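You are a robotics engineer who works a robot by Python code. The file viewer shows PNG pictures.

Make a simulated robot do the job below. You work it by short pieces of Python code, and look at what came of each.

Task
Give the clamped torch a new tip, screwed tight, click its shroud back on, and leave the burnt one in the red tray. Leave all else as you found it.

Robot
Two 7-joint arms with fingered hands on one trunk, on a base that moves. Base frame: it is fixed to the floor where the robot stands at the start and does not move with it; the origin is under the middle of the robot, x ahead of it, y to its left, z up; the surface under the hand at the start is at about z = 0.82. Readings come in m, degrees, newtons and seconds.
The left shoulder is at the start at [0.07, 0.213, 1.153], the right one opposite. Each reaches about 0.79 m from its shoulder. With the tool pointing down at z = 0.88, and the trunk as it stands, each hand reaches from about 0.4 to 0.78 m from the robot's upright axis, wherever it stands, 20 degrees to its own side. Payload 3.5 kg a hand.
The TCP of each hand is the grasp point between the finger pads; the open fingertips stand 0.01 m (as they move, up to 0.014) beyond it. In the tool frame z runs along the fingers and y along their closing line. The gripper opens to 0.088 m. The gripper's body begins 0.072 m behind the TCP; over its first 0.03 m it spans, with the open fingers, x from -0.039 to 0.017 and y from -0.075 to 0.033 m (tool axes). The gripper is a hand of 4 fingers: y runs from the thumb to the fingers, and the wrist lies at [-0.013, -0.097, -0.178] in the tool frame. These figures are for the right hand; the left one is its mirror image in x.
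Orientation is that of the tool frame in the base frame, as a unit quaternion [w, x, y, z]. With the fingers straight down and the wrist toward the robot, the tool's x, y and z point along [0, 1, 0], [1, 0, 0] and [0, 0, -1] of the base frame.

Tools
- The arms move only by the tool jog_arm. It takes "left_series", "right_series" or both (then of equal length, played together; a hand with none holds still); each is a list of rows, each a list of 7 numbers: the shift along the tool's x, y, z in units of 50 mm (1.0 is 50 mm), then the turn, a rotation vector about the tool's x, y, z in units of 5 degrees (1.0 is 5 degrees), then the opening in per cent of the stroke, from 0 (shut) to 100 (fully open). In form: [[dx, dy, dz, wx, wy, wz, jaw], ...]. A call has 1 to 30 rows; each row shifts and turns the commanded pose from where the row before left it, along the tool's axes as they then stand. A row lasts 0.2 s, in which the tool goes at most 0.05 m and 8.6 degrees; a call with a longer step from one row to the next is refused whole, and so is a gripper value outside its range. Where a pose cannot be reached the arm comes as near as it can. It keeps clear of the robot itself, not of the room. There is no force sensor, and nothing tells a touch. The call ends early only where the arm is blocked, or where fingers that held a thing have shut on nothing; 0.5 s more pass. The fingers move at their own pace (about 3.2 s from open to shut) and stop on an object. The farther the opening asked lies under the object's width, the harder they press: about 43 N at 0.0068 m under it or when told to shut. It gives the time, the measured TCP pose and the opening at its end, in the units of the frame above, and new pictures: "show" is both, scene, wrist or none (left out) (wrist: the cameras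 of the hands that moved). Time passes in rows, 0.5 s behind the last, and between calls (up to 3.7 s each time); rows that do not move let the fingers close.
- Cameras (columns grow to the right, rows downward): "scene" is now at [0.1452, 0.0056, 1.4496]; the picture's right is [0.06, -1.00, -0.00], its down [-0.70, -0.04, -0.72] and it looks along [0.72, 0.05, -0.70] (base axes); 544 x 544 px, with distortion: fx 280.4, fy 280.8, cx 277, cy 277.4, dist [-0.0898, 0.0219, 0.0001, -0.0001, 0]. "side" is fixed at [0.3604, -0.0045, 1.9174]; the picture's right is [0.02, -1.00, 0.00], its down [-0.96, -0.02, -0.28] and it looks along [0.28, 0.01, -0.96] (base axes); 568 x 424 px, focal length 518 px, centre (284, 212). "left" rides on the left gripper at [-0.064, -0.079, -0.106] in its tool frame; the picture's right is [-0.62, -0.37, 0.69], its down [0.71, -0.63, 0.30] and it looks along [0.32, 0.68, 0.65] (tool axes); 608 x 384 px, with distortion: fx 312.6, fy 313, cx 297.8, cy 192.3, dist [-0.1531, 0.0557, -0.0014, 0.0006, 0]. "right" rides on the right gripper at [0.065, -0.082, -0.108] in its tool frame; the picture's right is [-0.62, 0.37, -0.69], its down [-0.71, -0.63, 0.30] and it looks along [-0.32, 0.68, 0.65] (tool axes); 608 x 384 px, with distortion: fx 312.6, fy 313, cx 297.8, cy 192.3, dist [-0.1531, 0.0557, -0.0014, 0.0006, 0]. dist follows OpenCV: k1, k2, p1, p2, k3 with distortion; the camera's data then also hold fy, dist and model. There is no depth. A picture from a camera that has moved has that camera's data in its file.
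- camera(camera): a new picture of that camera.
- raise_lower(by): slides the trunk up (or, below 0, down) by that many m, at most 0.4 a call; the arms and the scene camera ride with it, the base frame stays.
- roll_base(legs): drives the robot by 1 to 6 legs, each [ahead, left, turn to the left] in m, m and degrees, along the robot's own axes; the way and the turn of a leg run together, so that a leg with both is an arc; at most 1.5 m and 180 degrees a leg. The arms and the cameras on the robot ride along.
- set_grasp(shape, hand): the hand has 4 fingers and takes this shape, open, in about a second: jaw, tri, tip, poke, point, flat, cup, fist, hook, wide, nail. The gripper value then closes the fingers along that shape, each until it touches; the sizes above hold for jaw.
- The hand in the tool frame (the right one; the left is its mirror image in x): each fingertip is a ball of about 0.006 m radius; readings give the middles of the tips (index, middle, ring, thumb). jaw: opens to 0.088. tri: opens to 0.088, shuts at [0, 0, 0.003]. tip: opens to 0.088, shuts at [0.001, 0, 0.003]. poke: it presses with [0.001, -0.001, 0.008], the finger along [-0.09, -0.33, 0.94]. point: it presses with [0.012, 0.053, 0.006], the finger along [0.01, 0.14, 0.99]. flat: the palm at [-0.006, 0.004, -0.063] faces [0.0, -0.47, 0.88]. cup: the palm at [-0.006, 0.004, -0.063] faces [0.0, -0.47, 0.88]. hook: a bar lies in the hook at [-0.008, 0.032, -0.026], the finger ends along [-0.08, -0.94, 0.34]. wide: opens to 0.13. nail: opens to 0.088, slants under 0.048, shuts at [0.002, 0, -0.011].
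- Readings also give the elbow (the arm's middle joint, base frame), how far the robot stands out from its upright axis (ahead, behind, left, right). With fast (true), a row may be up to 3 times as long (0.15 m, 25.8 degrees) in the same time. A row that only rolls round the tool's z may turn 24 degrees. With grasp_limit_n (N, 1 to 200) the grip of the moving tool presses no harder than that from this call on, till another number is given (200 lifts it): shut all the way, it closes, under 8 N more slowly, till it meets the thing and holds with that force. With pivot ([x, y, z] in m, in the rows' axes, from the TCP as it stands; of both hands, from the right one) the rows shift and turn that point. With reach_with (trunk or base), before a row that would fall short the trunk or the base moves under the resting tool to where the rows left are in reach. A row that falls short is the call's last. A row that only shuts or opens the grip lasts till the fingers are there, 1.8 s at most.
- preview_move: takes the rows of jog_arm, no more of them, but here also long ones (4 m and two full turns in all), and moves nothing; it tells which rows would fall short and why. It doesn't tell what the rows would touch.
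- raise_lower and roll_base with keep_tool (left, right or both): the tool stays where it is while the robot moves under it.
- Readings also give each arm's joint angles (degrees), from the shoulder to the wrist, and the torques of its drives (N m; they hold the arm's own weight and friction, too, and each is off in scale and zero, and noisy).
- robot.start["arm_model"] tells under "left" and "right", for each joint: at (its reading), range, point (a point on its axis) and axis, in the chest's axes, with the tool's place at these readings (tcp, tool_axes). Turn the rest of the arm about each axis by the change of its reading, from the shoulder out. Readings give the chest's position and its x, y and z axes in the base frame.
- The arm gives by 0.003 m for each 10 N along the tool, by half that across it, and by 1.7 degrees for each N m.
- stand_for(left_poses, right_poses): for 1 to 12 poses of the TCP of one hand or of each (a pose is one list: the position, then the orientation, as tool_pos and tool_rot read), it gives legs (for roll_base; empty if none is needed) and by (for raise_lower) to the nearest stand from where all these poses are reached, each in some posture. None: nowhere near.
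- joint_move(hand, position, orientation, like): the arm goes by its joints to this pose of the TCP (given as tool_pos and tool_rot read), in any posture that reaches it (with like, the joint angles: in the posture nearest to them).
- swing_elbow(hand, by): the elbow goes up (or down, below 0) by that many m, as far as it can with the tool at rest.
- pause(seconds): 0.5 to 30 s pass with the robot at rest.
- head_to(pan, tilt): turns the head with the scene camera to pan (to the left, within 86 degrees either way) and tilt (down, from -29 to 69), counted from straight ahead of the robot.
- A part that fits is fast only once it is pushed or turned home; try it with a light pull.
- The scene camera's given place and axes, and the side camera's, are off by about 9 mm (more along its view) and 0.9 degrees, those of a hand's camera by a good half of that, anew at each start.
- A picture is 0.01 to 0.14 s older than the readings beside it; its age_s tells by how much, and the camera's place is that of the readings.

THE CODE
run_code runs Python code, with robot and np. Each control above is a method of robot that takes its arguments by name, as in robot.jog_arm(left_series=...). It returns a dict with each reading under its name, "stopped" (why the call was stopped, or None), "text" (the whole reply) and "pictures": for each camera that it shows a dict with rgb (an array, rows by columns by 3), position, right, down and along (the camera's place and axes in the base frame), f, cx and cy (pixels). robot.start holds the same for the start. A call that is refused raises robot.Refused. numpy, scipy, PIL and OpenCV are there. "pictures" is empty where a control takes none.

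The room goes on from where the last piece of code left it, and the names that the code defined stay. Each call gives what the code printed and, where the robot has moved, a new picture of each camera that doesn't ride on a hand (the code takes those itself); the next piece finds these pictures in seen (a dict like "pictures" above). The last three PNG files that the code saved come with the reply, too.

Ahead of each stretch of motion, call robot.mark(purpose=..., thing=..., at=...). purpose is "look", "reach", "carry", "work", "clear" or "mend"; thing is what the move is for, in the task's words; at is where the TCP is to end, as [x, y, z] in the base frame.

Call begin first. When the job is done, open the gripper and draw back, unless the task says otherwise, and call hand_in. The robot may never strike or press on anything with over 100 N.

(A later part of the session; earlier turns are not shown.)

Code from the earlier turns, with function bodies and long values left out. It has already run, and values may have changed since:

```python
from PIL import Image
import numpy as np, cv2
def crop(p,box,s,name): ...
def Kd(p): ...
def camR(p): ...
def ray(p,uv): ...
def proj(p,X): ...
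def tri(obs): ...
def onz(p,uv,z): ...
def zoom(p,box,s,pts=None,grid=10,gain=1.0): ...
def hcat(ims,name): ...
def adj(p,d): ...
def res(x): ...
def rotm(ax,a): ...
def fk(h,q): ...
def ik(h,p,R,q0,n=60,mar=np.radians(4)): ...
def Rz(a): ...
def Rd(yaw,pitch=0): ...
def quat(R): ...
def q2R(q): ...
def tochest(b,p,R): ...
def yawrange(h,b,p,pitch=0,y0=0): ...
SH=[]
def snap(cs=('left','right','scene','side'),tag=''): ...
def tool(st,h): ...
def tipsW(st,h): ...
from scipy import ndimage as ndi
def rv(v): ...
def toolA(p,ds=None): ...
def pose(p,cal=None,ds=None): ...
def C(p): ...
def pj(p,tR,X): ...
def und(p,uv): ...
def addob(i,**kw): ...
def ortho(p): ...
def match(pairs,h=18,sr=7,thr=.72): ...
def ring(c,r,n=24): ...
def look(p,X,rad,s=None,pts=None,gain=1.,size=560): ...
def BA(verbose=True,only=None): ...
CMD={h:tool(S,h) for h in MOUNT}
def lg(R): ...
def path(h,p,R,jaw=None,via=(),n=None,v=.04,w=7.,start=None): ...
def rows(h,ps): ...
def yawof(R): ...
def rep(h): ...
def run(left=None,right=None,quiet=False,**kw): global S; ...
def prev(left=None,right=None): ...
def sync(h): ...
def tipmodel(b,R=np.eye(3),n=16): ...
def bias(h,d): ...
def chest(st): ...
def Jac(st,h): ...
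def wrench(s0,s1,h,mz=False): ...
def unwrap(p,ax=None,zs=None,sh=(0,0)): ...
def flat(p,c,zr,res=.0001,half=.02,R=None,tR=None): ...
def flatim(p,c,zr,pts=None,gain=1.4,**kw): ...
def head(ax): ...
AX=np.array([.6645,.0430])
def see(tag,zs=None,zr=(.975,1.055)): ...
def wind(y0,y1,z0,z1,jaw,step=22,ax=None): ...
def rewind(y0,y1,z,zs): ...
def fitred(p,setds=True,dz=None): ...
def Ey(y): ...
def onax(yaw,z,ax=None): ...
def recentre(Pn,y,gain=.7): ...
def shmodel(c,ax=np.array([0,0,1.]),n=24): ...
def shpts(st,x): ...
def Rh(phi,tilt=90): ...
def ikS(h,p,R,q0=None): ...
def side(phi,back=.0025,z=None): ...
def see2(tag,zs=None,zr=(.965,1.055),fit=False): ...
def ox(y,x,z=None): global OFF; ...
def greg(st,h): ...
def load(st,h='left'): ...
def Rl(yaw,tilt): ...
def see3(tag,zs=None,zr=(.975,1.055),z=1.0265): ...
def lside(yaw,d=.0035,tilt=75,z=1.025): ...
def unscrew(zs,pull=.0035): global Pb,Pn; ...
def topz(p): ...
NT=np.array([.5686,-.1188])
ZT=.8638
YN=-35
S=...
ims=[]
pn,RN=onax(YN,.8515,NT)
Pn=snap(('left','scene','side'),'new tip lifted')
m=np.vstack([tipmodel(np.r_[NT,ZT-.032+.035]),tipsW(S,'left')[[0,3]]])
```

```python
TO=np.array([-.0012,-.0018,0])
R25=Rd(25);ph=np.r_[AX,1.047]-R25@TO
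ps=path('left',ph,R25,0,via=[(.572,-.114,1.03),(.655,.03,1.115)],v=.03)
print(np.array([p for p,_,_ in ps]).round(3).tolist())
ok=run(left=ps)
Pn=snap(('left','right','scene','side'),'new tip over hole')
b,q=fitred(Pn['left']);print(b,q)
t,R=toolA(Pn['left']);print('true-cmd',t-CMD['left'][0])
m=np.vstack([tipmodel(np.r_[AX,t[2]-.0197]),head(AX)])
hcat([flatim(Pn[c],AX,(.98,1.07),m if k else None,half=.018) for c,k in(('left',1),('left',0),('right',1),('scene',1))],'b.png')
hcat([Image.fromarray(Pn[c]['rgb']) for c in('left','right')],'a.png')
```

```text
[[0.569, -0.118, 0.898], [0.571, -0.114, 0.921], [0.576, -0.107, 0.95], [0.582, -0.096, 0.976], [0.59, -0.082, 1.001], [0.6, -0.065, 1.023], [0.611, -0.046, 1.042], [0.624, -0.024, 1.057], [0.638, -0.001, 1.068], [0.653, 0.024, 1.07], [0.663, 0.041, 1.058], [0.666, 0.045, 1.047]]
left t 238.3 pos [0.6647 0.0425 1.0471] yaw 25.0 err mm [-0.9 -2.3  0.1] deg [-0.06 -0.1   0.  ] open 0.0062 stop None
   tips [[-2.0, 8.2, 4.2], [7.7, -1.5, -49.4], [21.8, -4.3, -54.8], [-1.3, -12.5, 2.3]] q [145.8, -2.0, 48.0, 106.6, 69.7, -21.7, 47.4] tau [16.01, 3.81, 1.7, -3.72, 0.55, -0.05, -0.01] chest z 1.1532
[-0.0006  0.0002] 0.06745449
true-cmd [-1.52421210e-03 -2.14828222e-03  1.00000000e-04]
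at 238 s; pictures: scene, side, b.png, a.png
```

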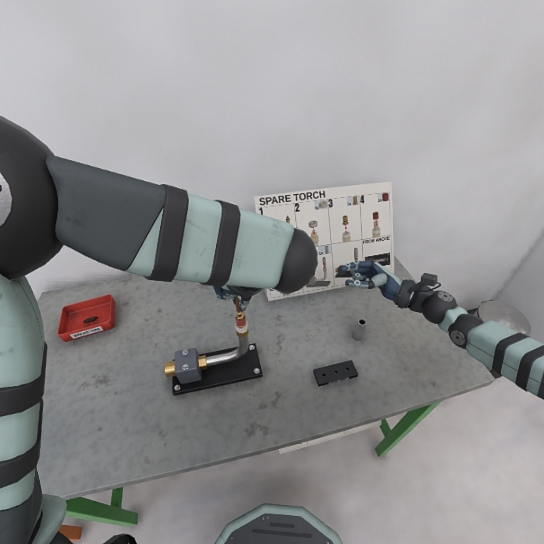

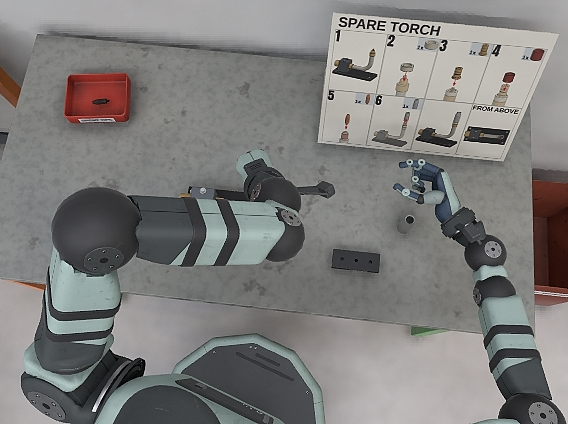

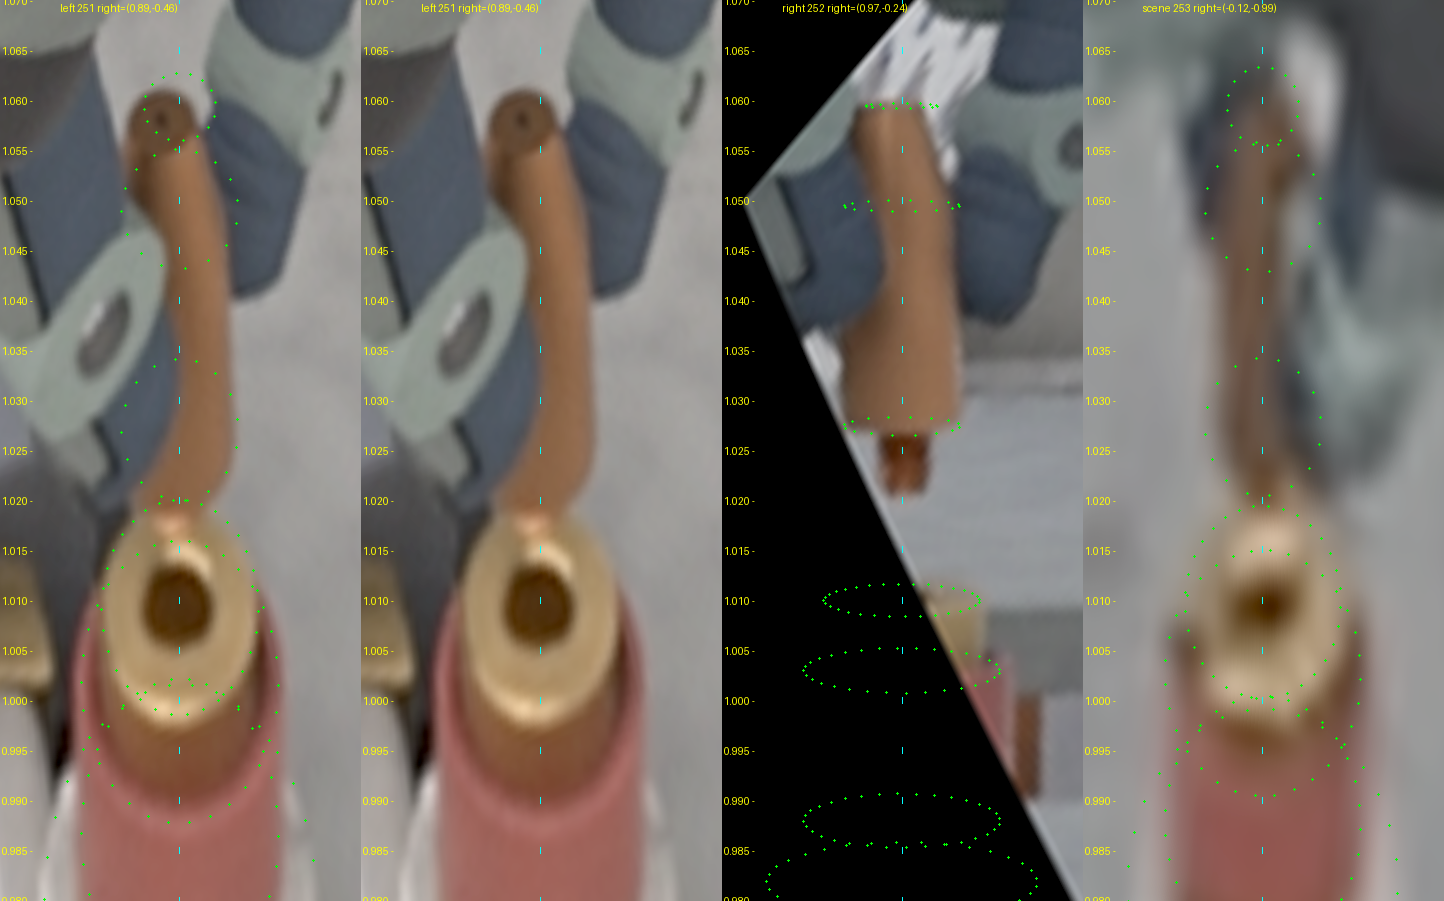

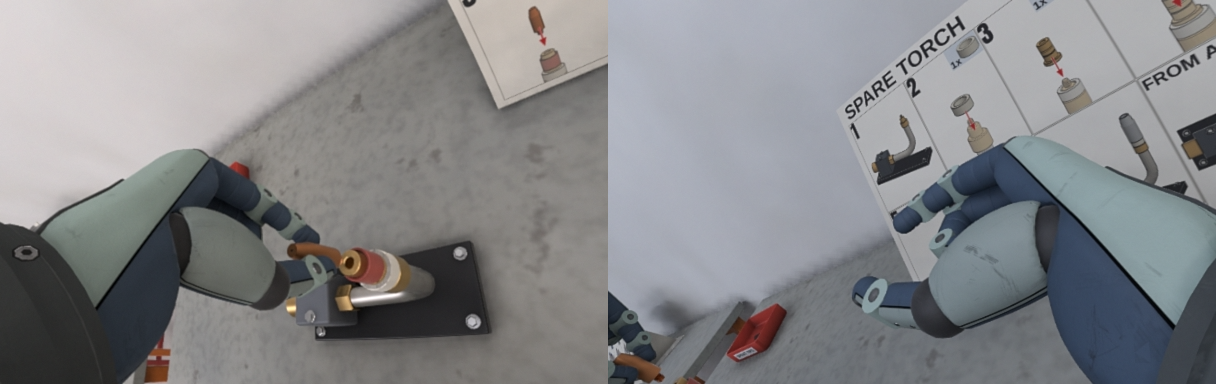

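```python
t,R=toolA(Pn['left'])
bias('left',t-CMD['left'][0])
u=np.array([-.035,.008,1]);u/=np.linalg.norm(u)
SHT=(np.array([AX[0]-.0010,AX[1]-.0005,1.0272])-t)@R   # shoulder centre in tool
RC=rv(np.cross(u,[0,0,1.]))@R25
print(SHT)
def held(yaw,zs):
    Rr=Rz(yaw-25)@RC
    return np.r_[AX-(Ey(yaw)-Ey(25)),zs]-Rr@SHT,Rr
ok=run(left=[(*held(25,z),0) for z in(1.0235,1.020,1.017,1.0145,1.0125)])
def see4(tag,zs=1.0135):
    Pn=snap(('left','right','scene'),tag)
    b,q=fitred(Pn['left']);t,R=toolA(Pn['left']);print('fit',b,round(q,3),'true-cmd',((t-CMD['left'][0])*1e3).round(1),'axis in tool',((np.r_[AX,t[2]]-t)@R*1e3).round(1),load(S)[0])
    Pn['ax']=((np.r_[AX,t[2]]-t)@R);Pn['t']=t
    m=np.vstack([tipmodel(np.r_[AX,zs]),head(AX)[:32]])
    hcat([flatim(Pn[c],AX,(.985,1.06),m if k else None,half=.018) for c,k in(('left',1),('left',0),('right',1),('scene',1))],'b.png');return Pn
Pn=see4('stub in')
```

```text
[ 0.00010595 -0.0006497   0.01989916]
left t 240.2 pos [0.6662 0.045  1.034 ] yaw 24.9 err mm [0.4 2.  1.6] deg [-0.18 -0.28 -0.09] open 0.0053 stop None
   tips [[-2.0, 6.6, 3.7], [7.7, -1.5, -49.4], [21.8, -4.3, -54.8], [-3.2, -12.2, 3.3]] q [144.0, -1.5, 47.0, 106.2, 68.7, -21.5, 46.7] tau [16.3, 4.82, 0.97, -2.46, 0.91, -0.25, -0.14] chest z 1.1522
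fit [-0.0006 -0.0005] 0.077 true-cmd [-0.2  1.5  1.6] axis in tool [-0.9 -1.6  0. ] [ 1.6   2.67 -3.56 -0.03]
at 240 s; pictures: scene, side, b.png
```

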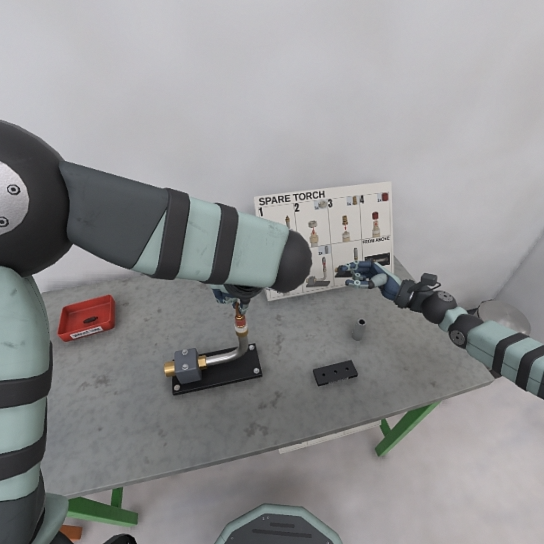

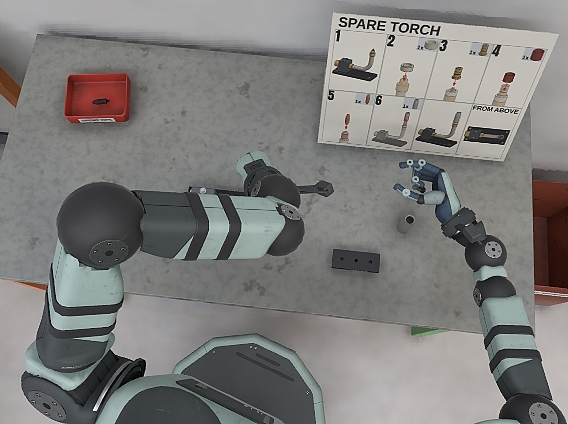

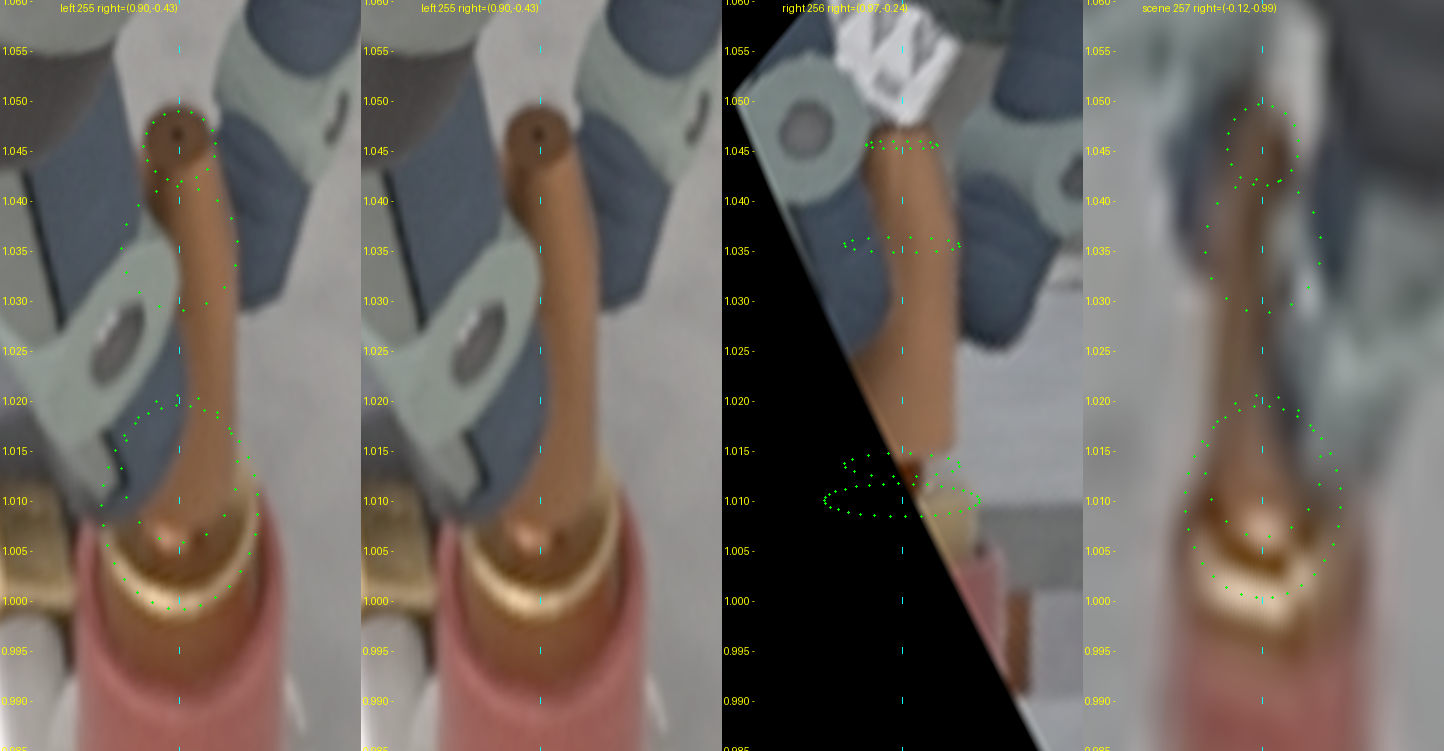

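```python
robot.mark(purpose='work',thing='new tip',at=[.6645,.043,1.031])
bias('left',[-.0001,.0008,0])
prevL=Pn['left']
ok=run(left=[(*held(25,z),0) for z in(1.0113,1.0103)])
Pn=see4('stub on thread')
hcat([zoom(p,(260,210,380,320),4,gain=1.4) for p in(SH[251],prevL,Pn['left'])],'a.png')
```

```text
left t 240.8 pos [0.6661 0.0436 1.0318] yaw 25.0 err mm [0.3 0.6 1.6] deg [-0.24 -0.38  0.01] open 0.0056 stop None
   tips [[-2.0, 6.6, 3.7], [7.7, -1.5, -49.4], [21.8, -4.3, -54.8], [-2.2, -12.7, 3.3]] q [143.8, -1.8, 46.9, 106.0, 68.7, -21.5, 46.8] tau [13.41, 3.1, 1.0, -2.5, 0.51, -0.31, -0.13] chest z 1.1531
fit [-0.0001  0.0012] 0.079 true-cmd [0.2 1.8 1.6] axis in tool [-1.  -2.1  0. ] [ 2.7   2.   -7.74 -0.01]
at 241 s; pictures: scene, side, b.png, a.png
```

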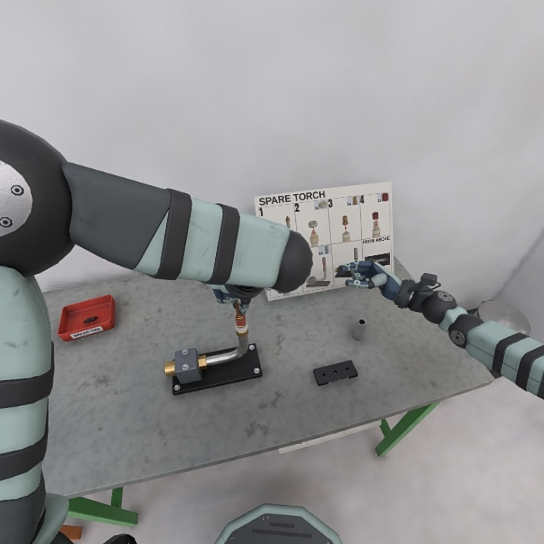

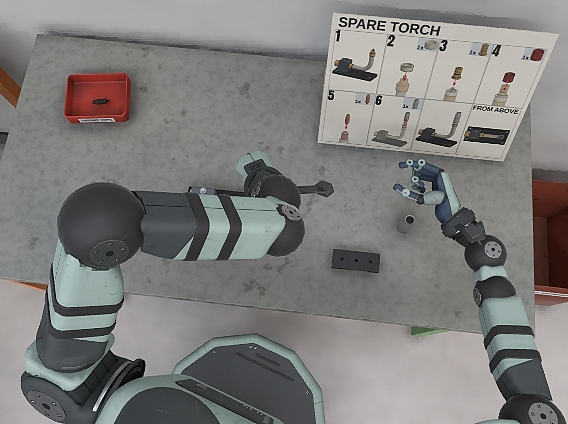

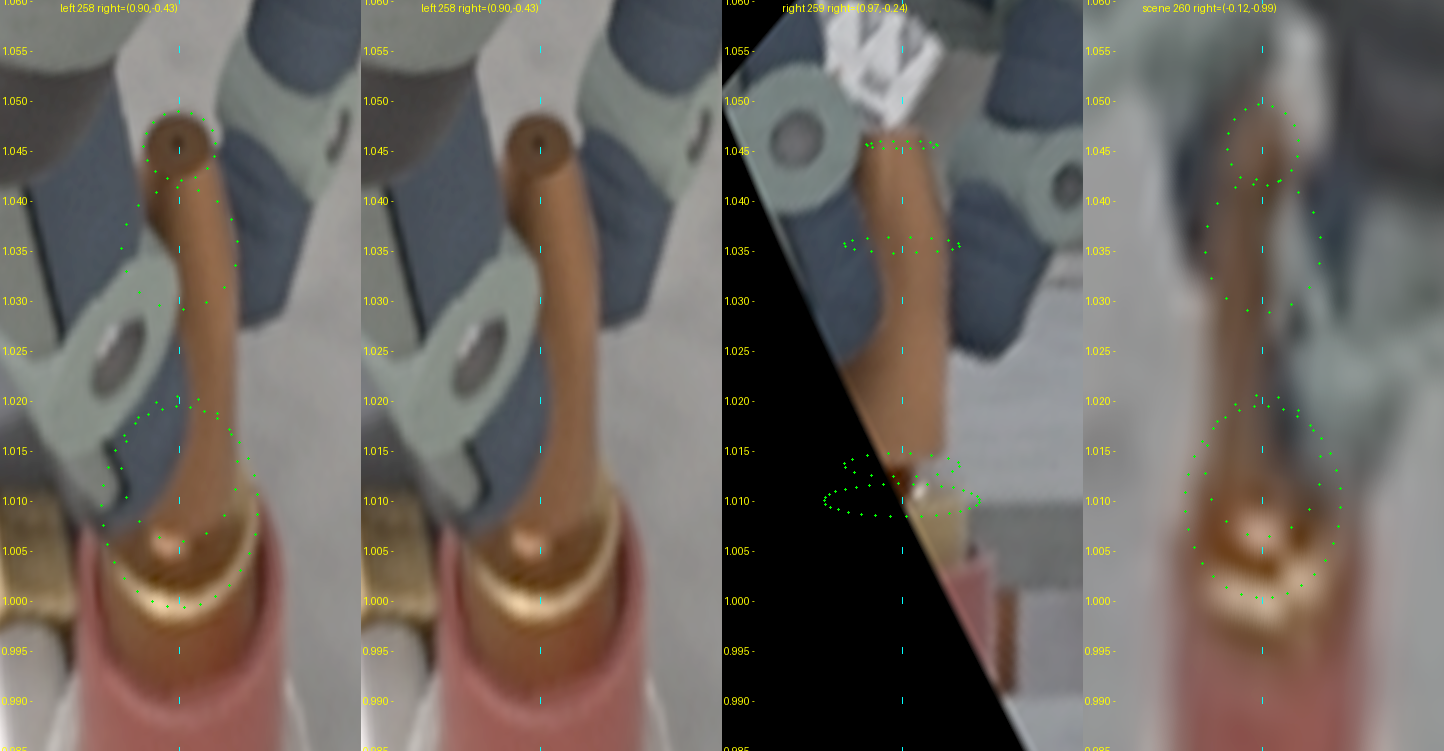

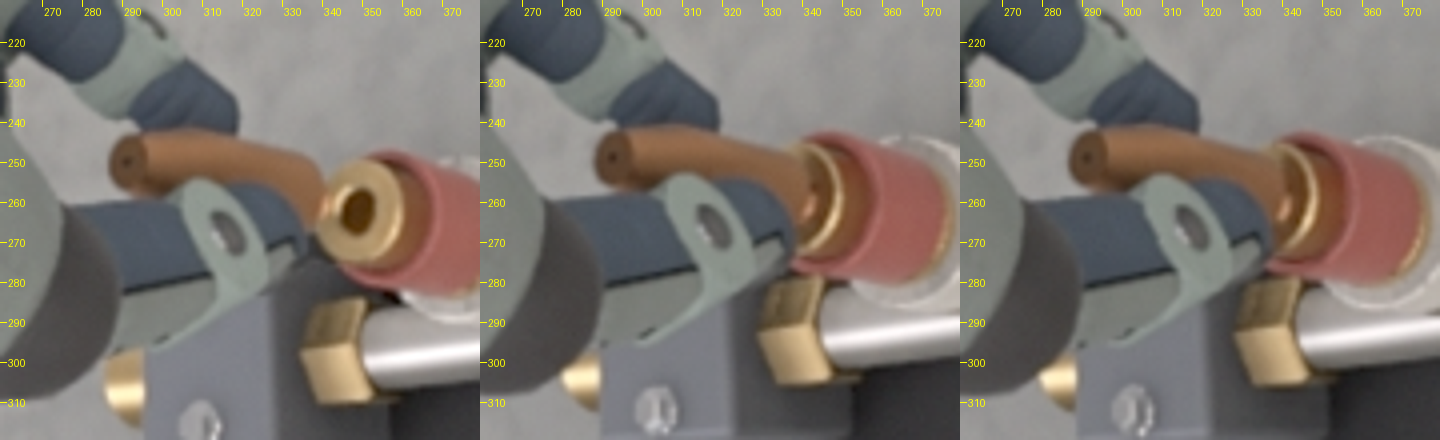

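```python
bias('left',[0,.0011,0])
pc,Rc=CMD['left']
def rot_about(pc,Rc,a,dz=0,ax=None):
    c=np.r_[AX if ax is None else ax,0];return c+Rz(a)@(pc-c)+[0,0,dz],Rz(a)@Rc
def ease(total,step):
    m=2
    while True:
        k=np.arange(m);wt=np.minimum(1,np.minimum(k+1,m-k)/2.5)
        if wt.sum()*step>=abs(total):return np.cumsum(wt)/wt.sum()
        m+=1
ps=[(*rot_about(pc,Rc,-190*s,-.0004*s),0) for s in ease(190,16)]
prev(left=ps)
r=robot.preview_move(left_series=rows('left',ps))
if 'every row' in r['text']:
    ok=run(left=ps,grasp_limit_n=9)
    Pn=see4('first half turn',1.013)
```

```text
every row is in reach
left fingertips at the last pose, as now bent (base frame): [[0.656, 0.042, 1.026], [0.665, 0.035, 1.079], [0.67, 0.022, 1.086], [0.674, 0.047, 1.028]]
left t 243.9 pos [0.6636 0.0428 1.031 ] yaw -165.0 err mm [0.6 0.7 1.2] deg [-0.39 -0.22 -0.05] open 0.008 stop None
   tips [[-1.7, 8.3, 3.8], [7.7, -1.5, -49.4], [21.8, -4.3, -54.8], [-1.4, -11.4, 2.2]] q [132.3, 13.3, 26.4, 80.0, -3.1, -79.4, -124.4] tau [19.18, -1.13, 1.65, -3.69, -0.25, -0.2, -0.16] chest z 1.1523
fit [-0.0007  0.0009] 0.079 true-cmd [-0.1  1.6  1.2] axis in tool [ 1.1 -1.4  0.1] [ 0.97 -0.15 -3.16 -0.12]
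at 244 s; pictures: scene, side, b.png
```

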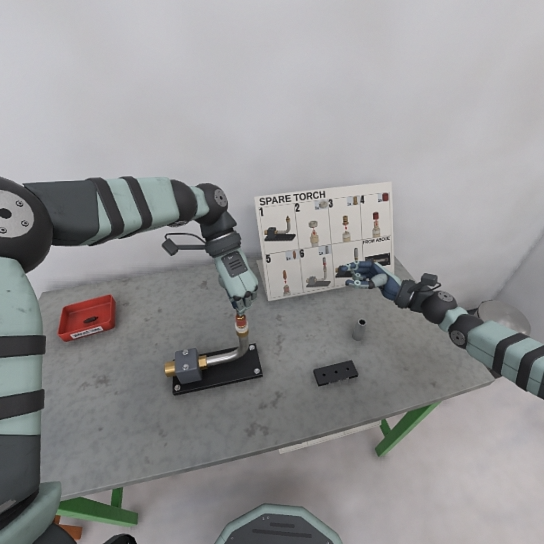

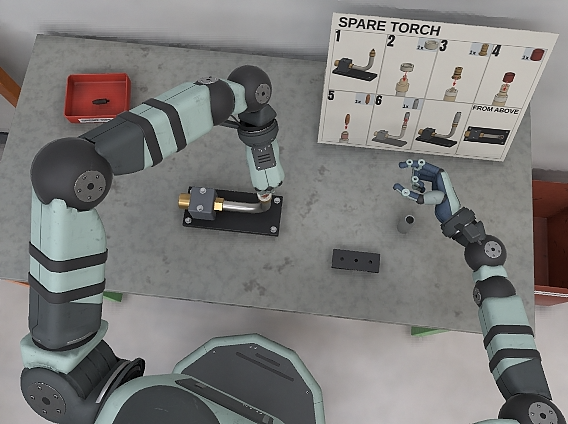

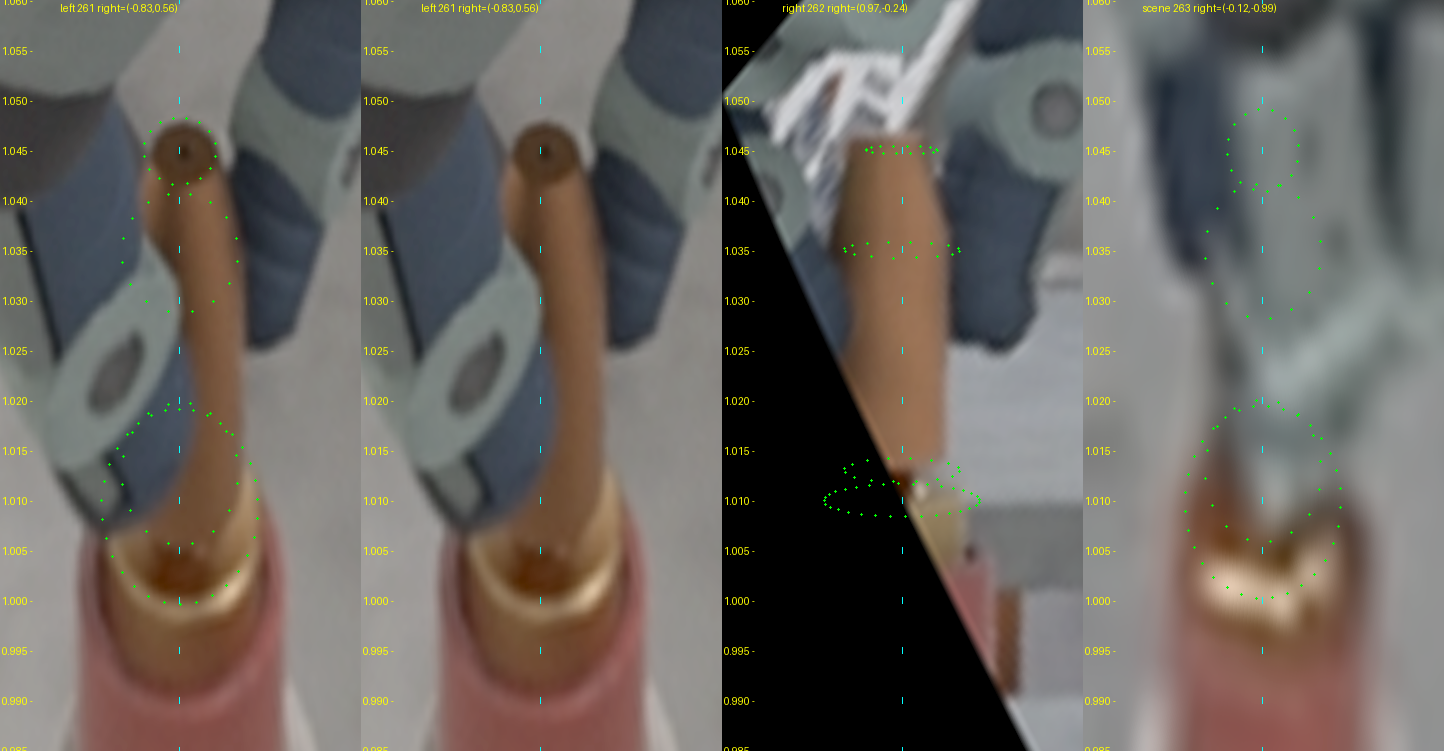

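```python
pc,Rc=CMD['left']
bias('left',[0,.0009,0])
prevR=Pn['right']
ok=run(left=[(pc+[0,0,z],Rc,0) for z in(.002,.0045)])
Pn=see4('light pull',1.013)
hcat([zoom(p,(0,334,70,384),6,gain=1.4) for p in(SH[259],prevR,Pn['right'])],'a.png')
```

```text
left t 244.5 pos [0.6642 0.0422 1.033 ] yaw -165.0 err mm [ 1.2  0.1 -1.3] deg [-0.16 -0.11 -0.05] open 0.008 stop None
   tips [[-1.7, 8.3, 3.8], [7.7, -1.5, -49.4], [21.8, -4.3, -54.8], [-1.4, -11.4, 2.2]] q [132.1, 13.1, 26.7, 79.5, -3.0, -79.8, -124.1] tau [22.66, -1.42, 3.29, -4.91, -0.56, -0.07, -0.16] chest z 1.1524
fit [-0.0008  0.0014] 0.077 true-cmd [ 0.4  1.5 -1.3] axis in tool [ 0.9 -0.9  0. ] [ 1.78 -2.2   2.32 -0.05]
at 244 s; pictures: scene, side, b.png, a.png
```

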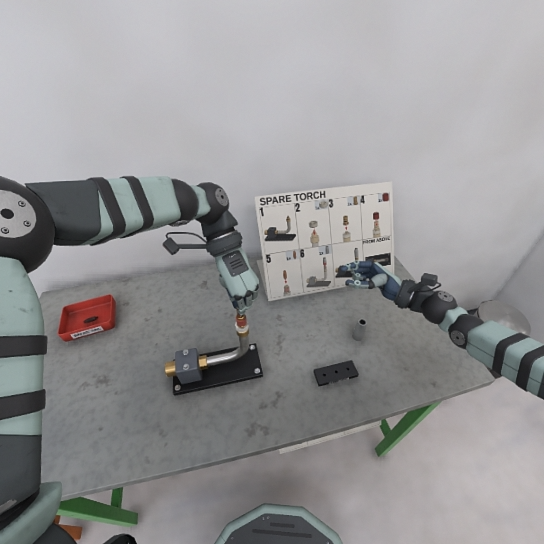

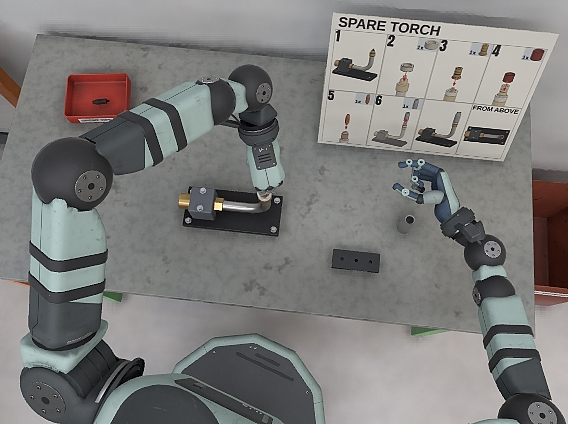

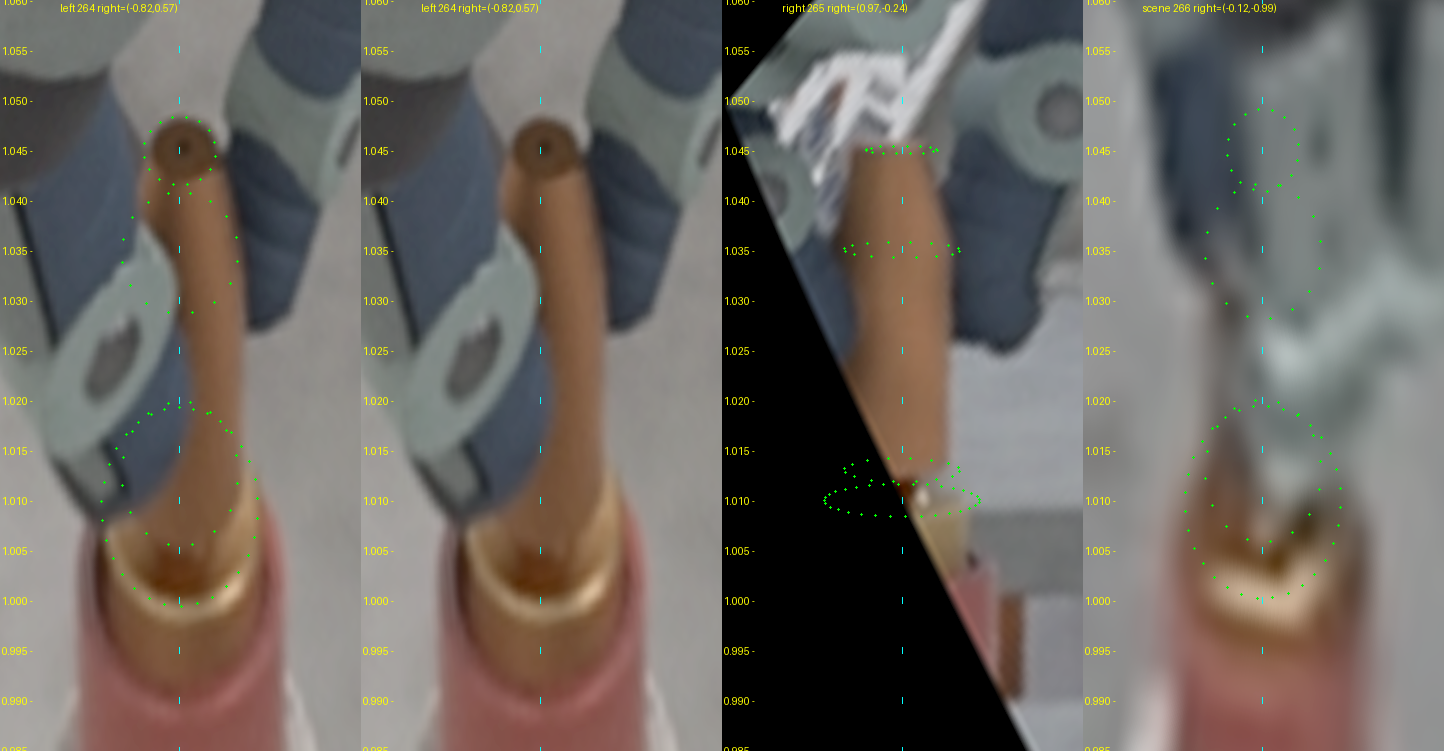

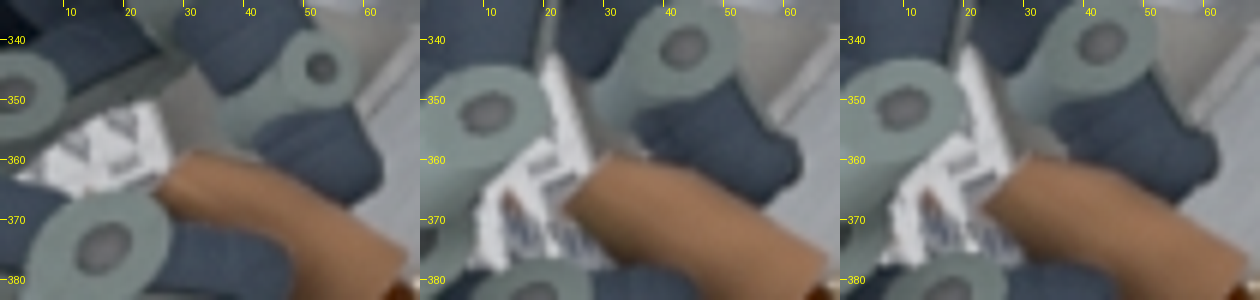

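```python
bias('left',[.0002,.0005,0])
EE={-160:np.zeros(2),25:np.zeros(2)}
TOP=1.045
Pn=rewind(-165,25,TOP-.012,TOP-.032)
print(topz(Pn['left']))
```

```text
left t 248.8 pos [0.6643 0.0409 1.0332] yaw 24.9 err mm [ 0.1 -2.7  0.2] deg [-0.38 -0.17 -0.09] open 0.0171 stop None
   tips [[0.0, 14.5, 3.1], [8.1, -2.8, -40.2], [21.1, -6.6, -46.5], [0.3, -15.3, 2.4]] q [144.4, -2.6, 47.4, 107.2, 68.5, -20.3, 49.5] tau [16.37, 3.77, 1.62, -3.64, 0.57, -0.06, -0.12] chest z 1.1528
fit [-0.7 -0.1] 0.073 axis in tool [ 1.6  1.7 -0. ] true-cmd [-0.6 -2.8  0.2] R thumb [0.0002, -0.022, 0.0017]
1.0490000000000002
at 249 s; pictures: scene, side, b.png
```

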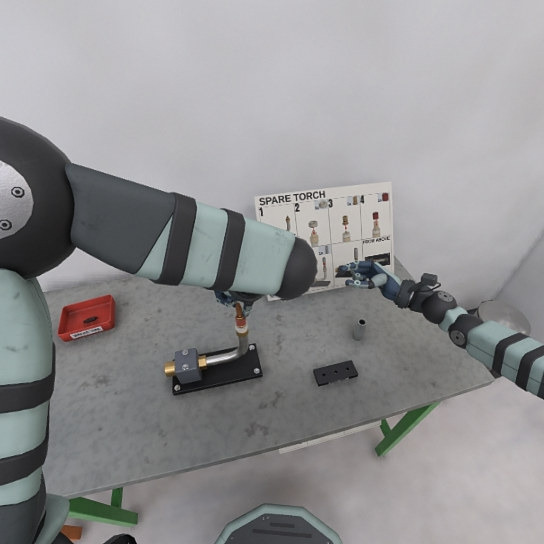

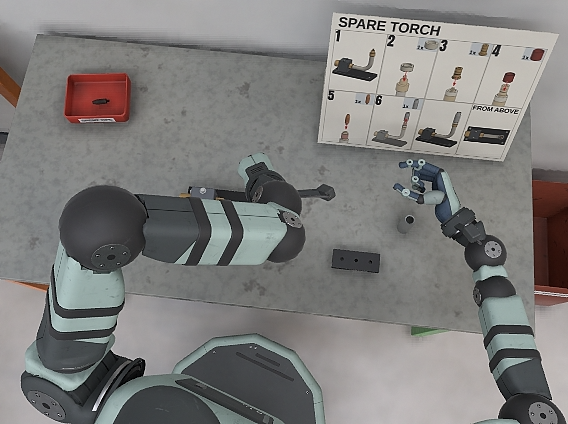

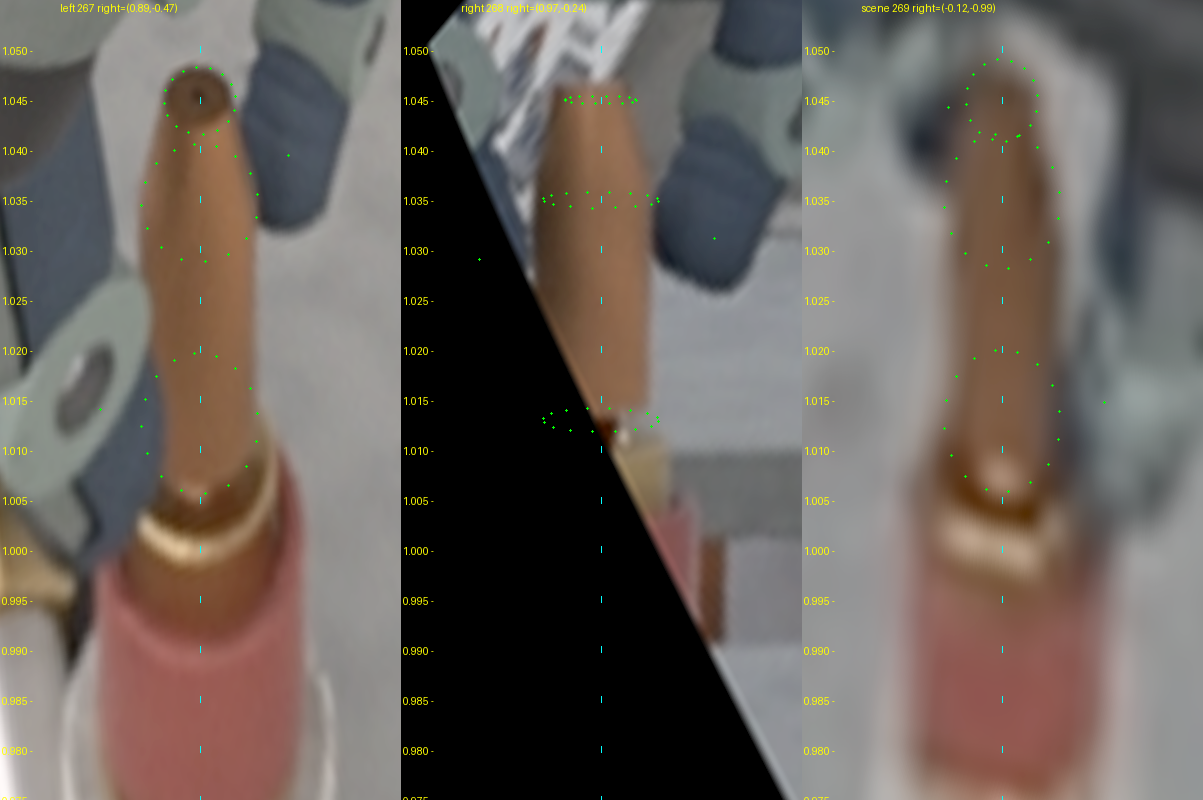

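```python
EE={-165:np.array([0,.0004]),-30:np.array([0,-.0005]),25:np.array([-.0005,-.0023])}
TURN=190
def stroke(y1=-165,pre=False,F=12):
    global TOP,TURN
    z=TOP-.012;d=(25-y1)/360*.001
    a=[(*onax(25,z),20)] if pre else []
    p0=a[-1][:2] if a else CMD['left']
    assert run(left=a+[(*p0,0)]+wind(25,y1,z,z-d-.0003,0,step=20),grasp_limit_n=F)
    TOP-=d;TURN+=25-y1
    Pn=snap(('left','right'),'stroke end');b,q=fitred(Pn['left']);t,R=toolA(Pn['left'])
    print('  end: axis in tool',((np.r_[AX,t[2]]-t)@R*1e3).round(1),'load',load(S)[0],'topz',topz(Pn['left']),'turned',TURN)
    return Pn
E1=stroke(pre=True)
Pn=rewind(-165,25,TOP-.012,TOP-.032)
print(topz(Pn['left']))
```

```text
left t 252.7 pos [0.6653 0.0403 1.0322] yaw -165.1 err mm [ 0.6 -1.6  0. ] deg [-0.07 -0.09 -0.14] open 0.0054 stop None
   tips [[-0.1, 10.2, 4.0], [7.1, -1.5, -49.4], [21.2, -4.2, -55.2], [-3.6, -10.5, 2.3]] q [130.4, 12.9, 27.1, 76.8, -4.7, -82.6, -122.0] tau [22.62, -0.61, 2.35, -3.9, -0.16, -0.58, 0.08] chest z 1.1531
  end: axis in tool [-2.3  0.1 -0. ] load [0.09 0.85 1.53 0.12] topz 1.0475 turned 380
left t 256.8 pos [0.6648 0.0427 1.0335] yaw 25.3 err mm [ 0.1 -3.2  1. ] deg [-0.03 -0.25  0.32] open 0.0198 stop None
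   tips [[-0.4, 12.4, 2.0], [8.5, -3.0, -40.0], [21.0, -5.7, -46.6], [-0.5, -13.0, 1.6]] q [144.2, -2.7, 47.1, 107.3, 68.6, -20.1, 49.4] tau [16.01, 3.59, 1.39, -3.58, 0.47, -0.05, -0.09] chest z 1.153
fit [-0.1 -0.1] 0.075 axis in tool [ 0.4 -0.  -0. ] true-cmd [-0.  -3.3  1. ] R thumb [0.0002, -0.022, 0.0017]
1.0490000000000002
at 257 s; pictures: scene, side, b.png
```

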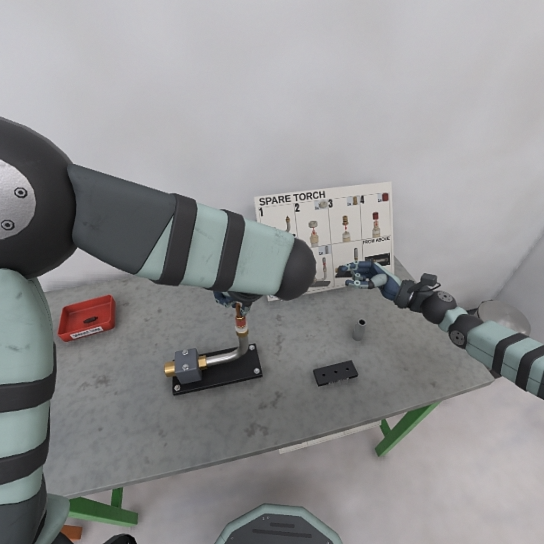

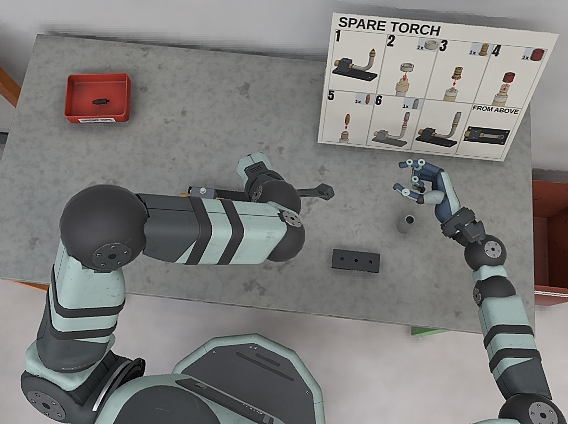

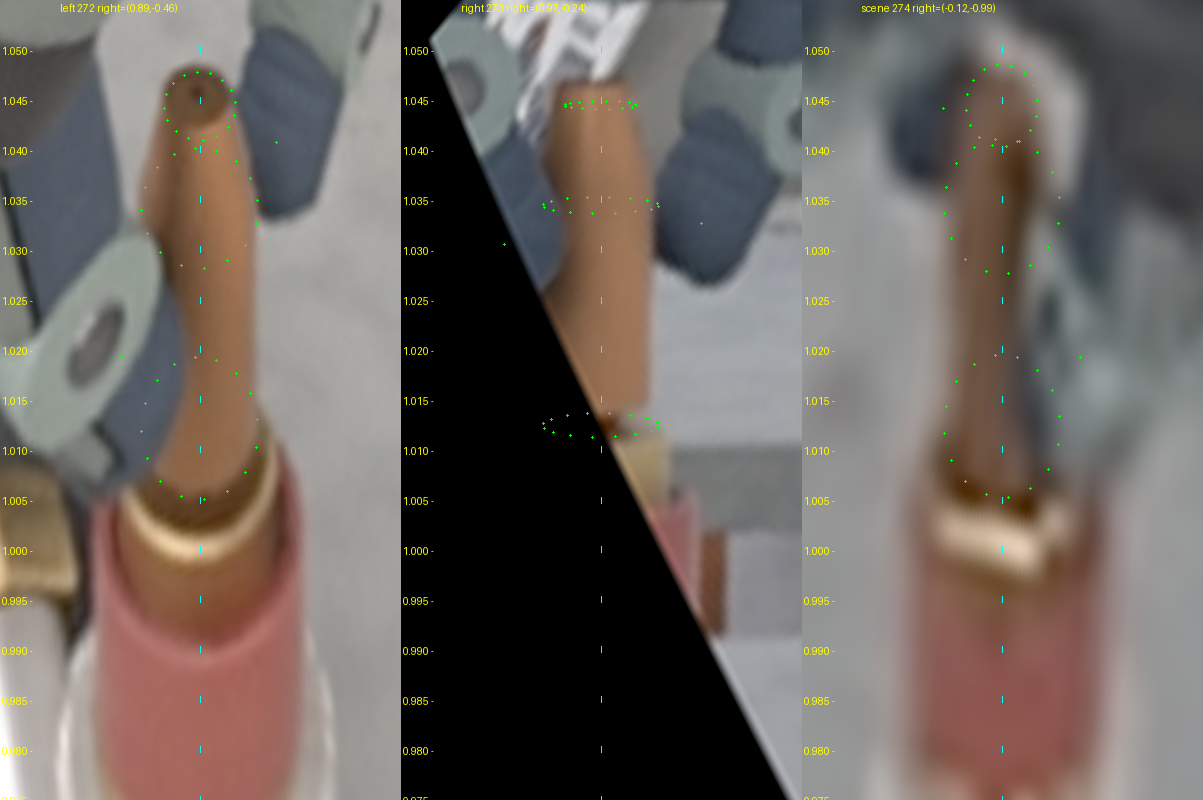

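```python
def gapR(p,show=False):
    im,to,l=flat(p,AX,(.995,1.055));im=im.astype(float);z=1.055-np.arange(len(im))*.0001
    cu=(im[...,0]-im[...,2])/(im.sum(2)+10)
    row=cu[(z<1.022)&(z>1.017)].mean(0);ex=200+np.argmin(np.gradient(ndi.gaussian_filter1d(row,3))[200:290]);cx=ex-59
    g=np.gradient(ndi.gaussian_filter1d(cu[:,cx-20:cx+20].mean(1),3));i=30+np.argmax(g[30:170])
    G=im[:,cx+12:cx+22,1].mean(1);g=np.gradient(ndi.gaussian_filter1d(G,2));k=390+np.argmin(g[390:460])
    rd=(im[...,0]-2*im[...,1]+im[...,2])/(im.sum(2)+10);g=np.gradient(ndi.gaussian_filter1d(rd[:,cx+75:cx+92].mean(1),3));j=480+np.argmax(g[480:550])
    g=np.gradient(ndi.gaussian_filter1d(im[:,310:380].mean((1,2)),3));b=430+np.argmin(g[430:480])
    return np.round([z[i],z[k],z[j],z[b],z[i]-z[j],z[i]-z[b]],4)
for p in SH[255:]:
    if p['cam']=='right':print(p['id'],p['tag'],gapR(p))
def gapL(p):
    im,to,l=flat(p,AX,(.965,1.055));g=ndi.gaussian_filter(im.astype(float).mean(2),3);z=1.055-np.arange(len(im))*.0001
    lap=ndi.gaussian_laplace(im.astype(float).mean(2),5);sub=lap[70:150,185:215];i=70+np.unravel_index(sub.argmax(),sub.shape)[0]
    a=g[:,190:210].mean(1);j=525+np.argmax(a[525:580])
    return np.round([z[i],z[j],z[i]-z[j]],4)
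for p in SH[255:]:
    if p['cam']=='left':print(p['id'],p['tag'],gapL(p))
hcat([flatim(p,AX,(.985,1.06),half=.016) for p in(SH[258],SH[267],E1['left'],SH[272])],'b.png')
```

```text
256 stub in [1.0473 1.014  1.0052 1.0097 0.0421 0.0376]
259 stub on thread [1.0465 1.0135 1.0027 1.0099 0.0438 0.0366]
262 first half turn [1.046  1.013  1.005  1.0098 0.041  0.0362]
265 light pull [1.0451 1.0122 1.004  1.0092 0.0411 0.0359]
268 rewound [1.0463 1.0132 1.0032 1.0099 0.0431 0.0364]
271 stroke end [1.0456 1.0128 1.0044 1.01   0.0412 0.0356]
273 rewound [1.0469 1.0134 1.0055 1.0106 0.0414 0.0363]
255 stub in [1.048  0.9997 0.0483]
258 stub on thread [1.0478 0.9993 0.0485]
261 first half turn [1.0472 0.9988 0.0484]
264 light pull [1.0476 0.9988 0.0488]
267 rewound [1.0477 0.9999 0.0478]
270 stroke end [1.0461 0.9986 0.0475]
272 rewound [1.0477 1.0002 0.0475]
at 257 s; pictures: b.png
```

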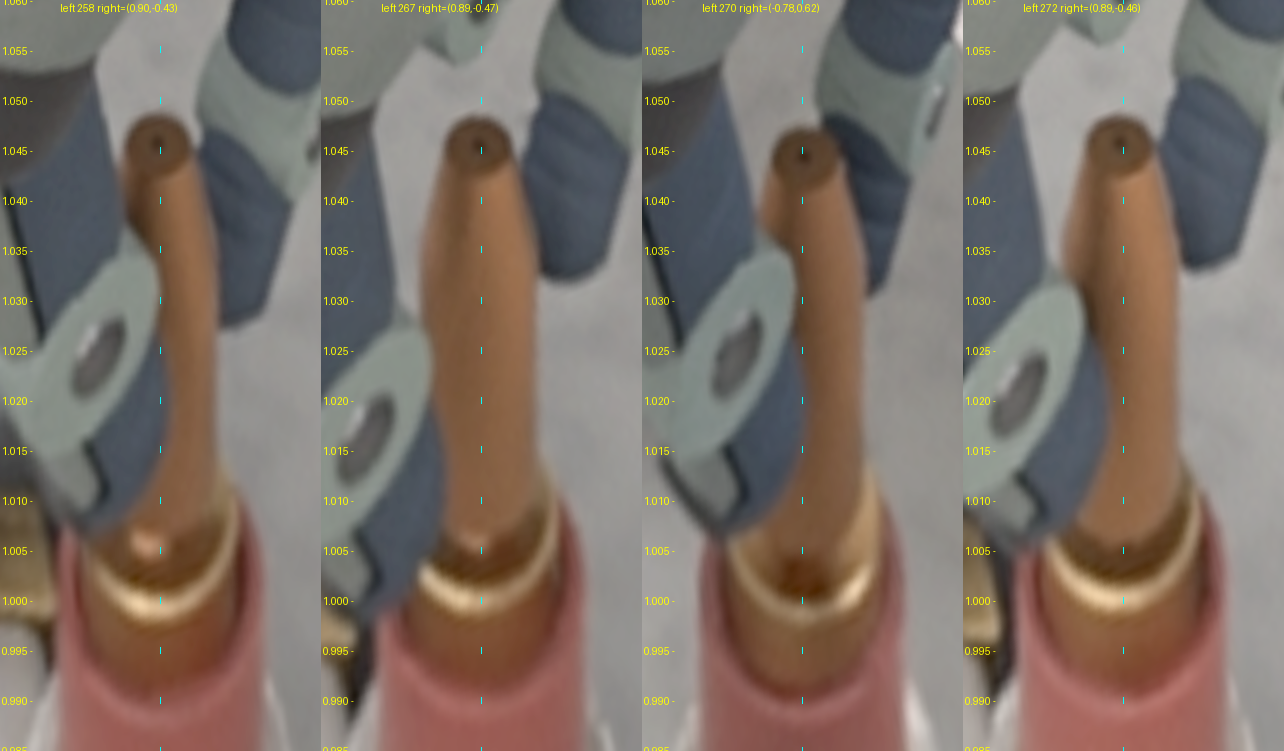

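```python
EE={-165:np.array([.0002,-.0007]),-30:np.array([0,-.0012]),25:np.array([-.0003,-.003])}
for k in range(2):
    E1=stroke()
    print(gapL(E1['left']),gapR(E1['right']))
    Pn=rewind(-165,25,TOP-.012,TOP-.032)
    print(topz(Pn['left']),gapL(Pn['left']),gapR(Pn['right']))
    if abs(Pn['ax'][0]+.0007)>.0018:break
```

```text
left t 260.4 pos [0.6646 0.0431 1.0307] yaw -164.6 err mm [ 0.1  0.1 -0.9] deg [-0.41  0.03  0.37] open 0.006 stop None
   tips [[-1.1, 8.3, 2.6], [6.6, -1.9, -48.8], [20.7, -3.9, -55.7], [-1.8, -10.2, 3.3]] q [130.3, 13.4, 27.5, 77.4, -3.1, -82.1, -123.2] tau [21.03, -2.16, 3.03, -4.11, -0.59, 0.02, -0.29] chest z 1.1534
  end: axis in tool [0.5 0.  0. ] load [ 1.04 -2.63 -1.23 -0.19] topz 1.0465 turned 570
[1.0454 0.9989 0.0465] [1.0451 1.0123 1.0044 1.0101 0.0407 0.035 ]
left t 264.3 pos [0.6637 0.0447 1.0309] yaw 25.2 err mm [-0.8 -1.9 -1. ] deg [-0.1   0.06  0.16] open 0.0162 stop None
   tips [[-0.2, 16.0, 3.6], [7.0, -4.0, -39.8], [21.2, -6.1, -45.9], [-0.9, -14.8, 3.0]] q [143.7, -1.9, 47.9, 107.7, 69.6, -19.7, 49.3] tau [16.47, 3.49, 1.57, -3.41, 0.45, 0.04, -0.11] chest z 1.1529
fit [0.5 0.3] 0.074 axis in tool [-1.9 -0.6  0. ] true-cmd [-0.3 -1.6 -1. ] R thumb [0.0002, -0.022, 0.0017]
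1.0484 [1.0468 0.9998 0.047 ] [1.0452 1.012  1.0041 1.0095 0.0411 0.0357]
left t 268.0 pos [0.6641 0.0413 1.0308] yaw -165.2 err mm [-0.4 -1.7 -0.3] deg [-0.39 -0.13 -0.21] open 0.0072 stop None
   tips [[-0.4, 9.3, 2.8], [6.5, -2.1, -48.7], [20.5, -3.9, -55.7], [-0.9, -11.0, 1.8]] q [130.3, 13.2, 27.9, 77.4, -1.4, -82.0, -124.9] tau [20.23, -0.76, 2.31, -3.45, -0.19, -0.43, 0.0] chest z 1.1517
  end: axis in tool [-1.  -0.1 -0. ] load [-0.45  0.16 -1.57  0.04] topz 1.0468 turned 760
[1.0451 0.999  0.0461] [1.0437 1.0109 1.004  1.009  0.0397 0.0347]
left t 271.9 pos [0.665  0.0441 1.0306] yaw 24.9 err mm [ 0.5 -2.5 -0.8] deg [-0.38 -0.17 -0.09] open 0.0186 stop None
   tips [[-1.8, 11.5, 2.0], [7.1, -2.7, -39.7], [21.1, -6.1, -47.4], [-0.5, -13.8, 2.4]] q [143.3, -1.5, 48.3, 107.9, 69.8, -18.8, 49.5] tau [17.44, 3.07, 1.53, -3.56, 0.59, -0.11, -0.11] chest z 1.1536
fit [-1.2 -1.1] 0.074 axis in tool [-0.3  0.6  0. ] true-cmd [-0.7 -3.6 -0.8] R thumb [0.0002, -0.022, 0.0017]
1.0477 [1.0464 0.9999 0.0465] [1.0447 1.0115 1.004  1.0094 0.0407 0.0353]
at 272 s; pictures: scene, side, b.png
```

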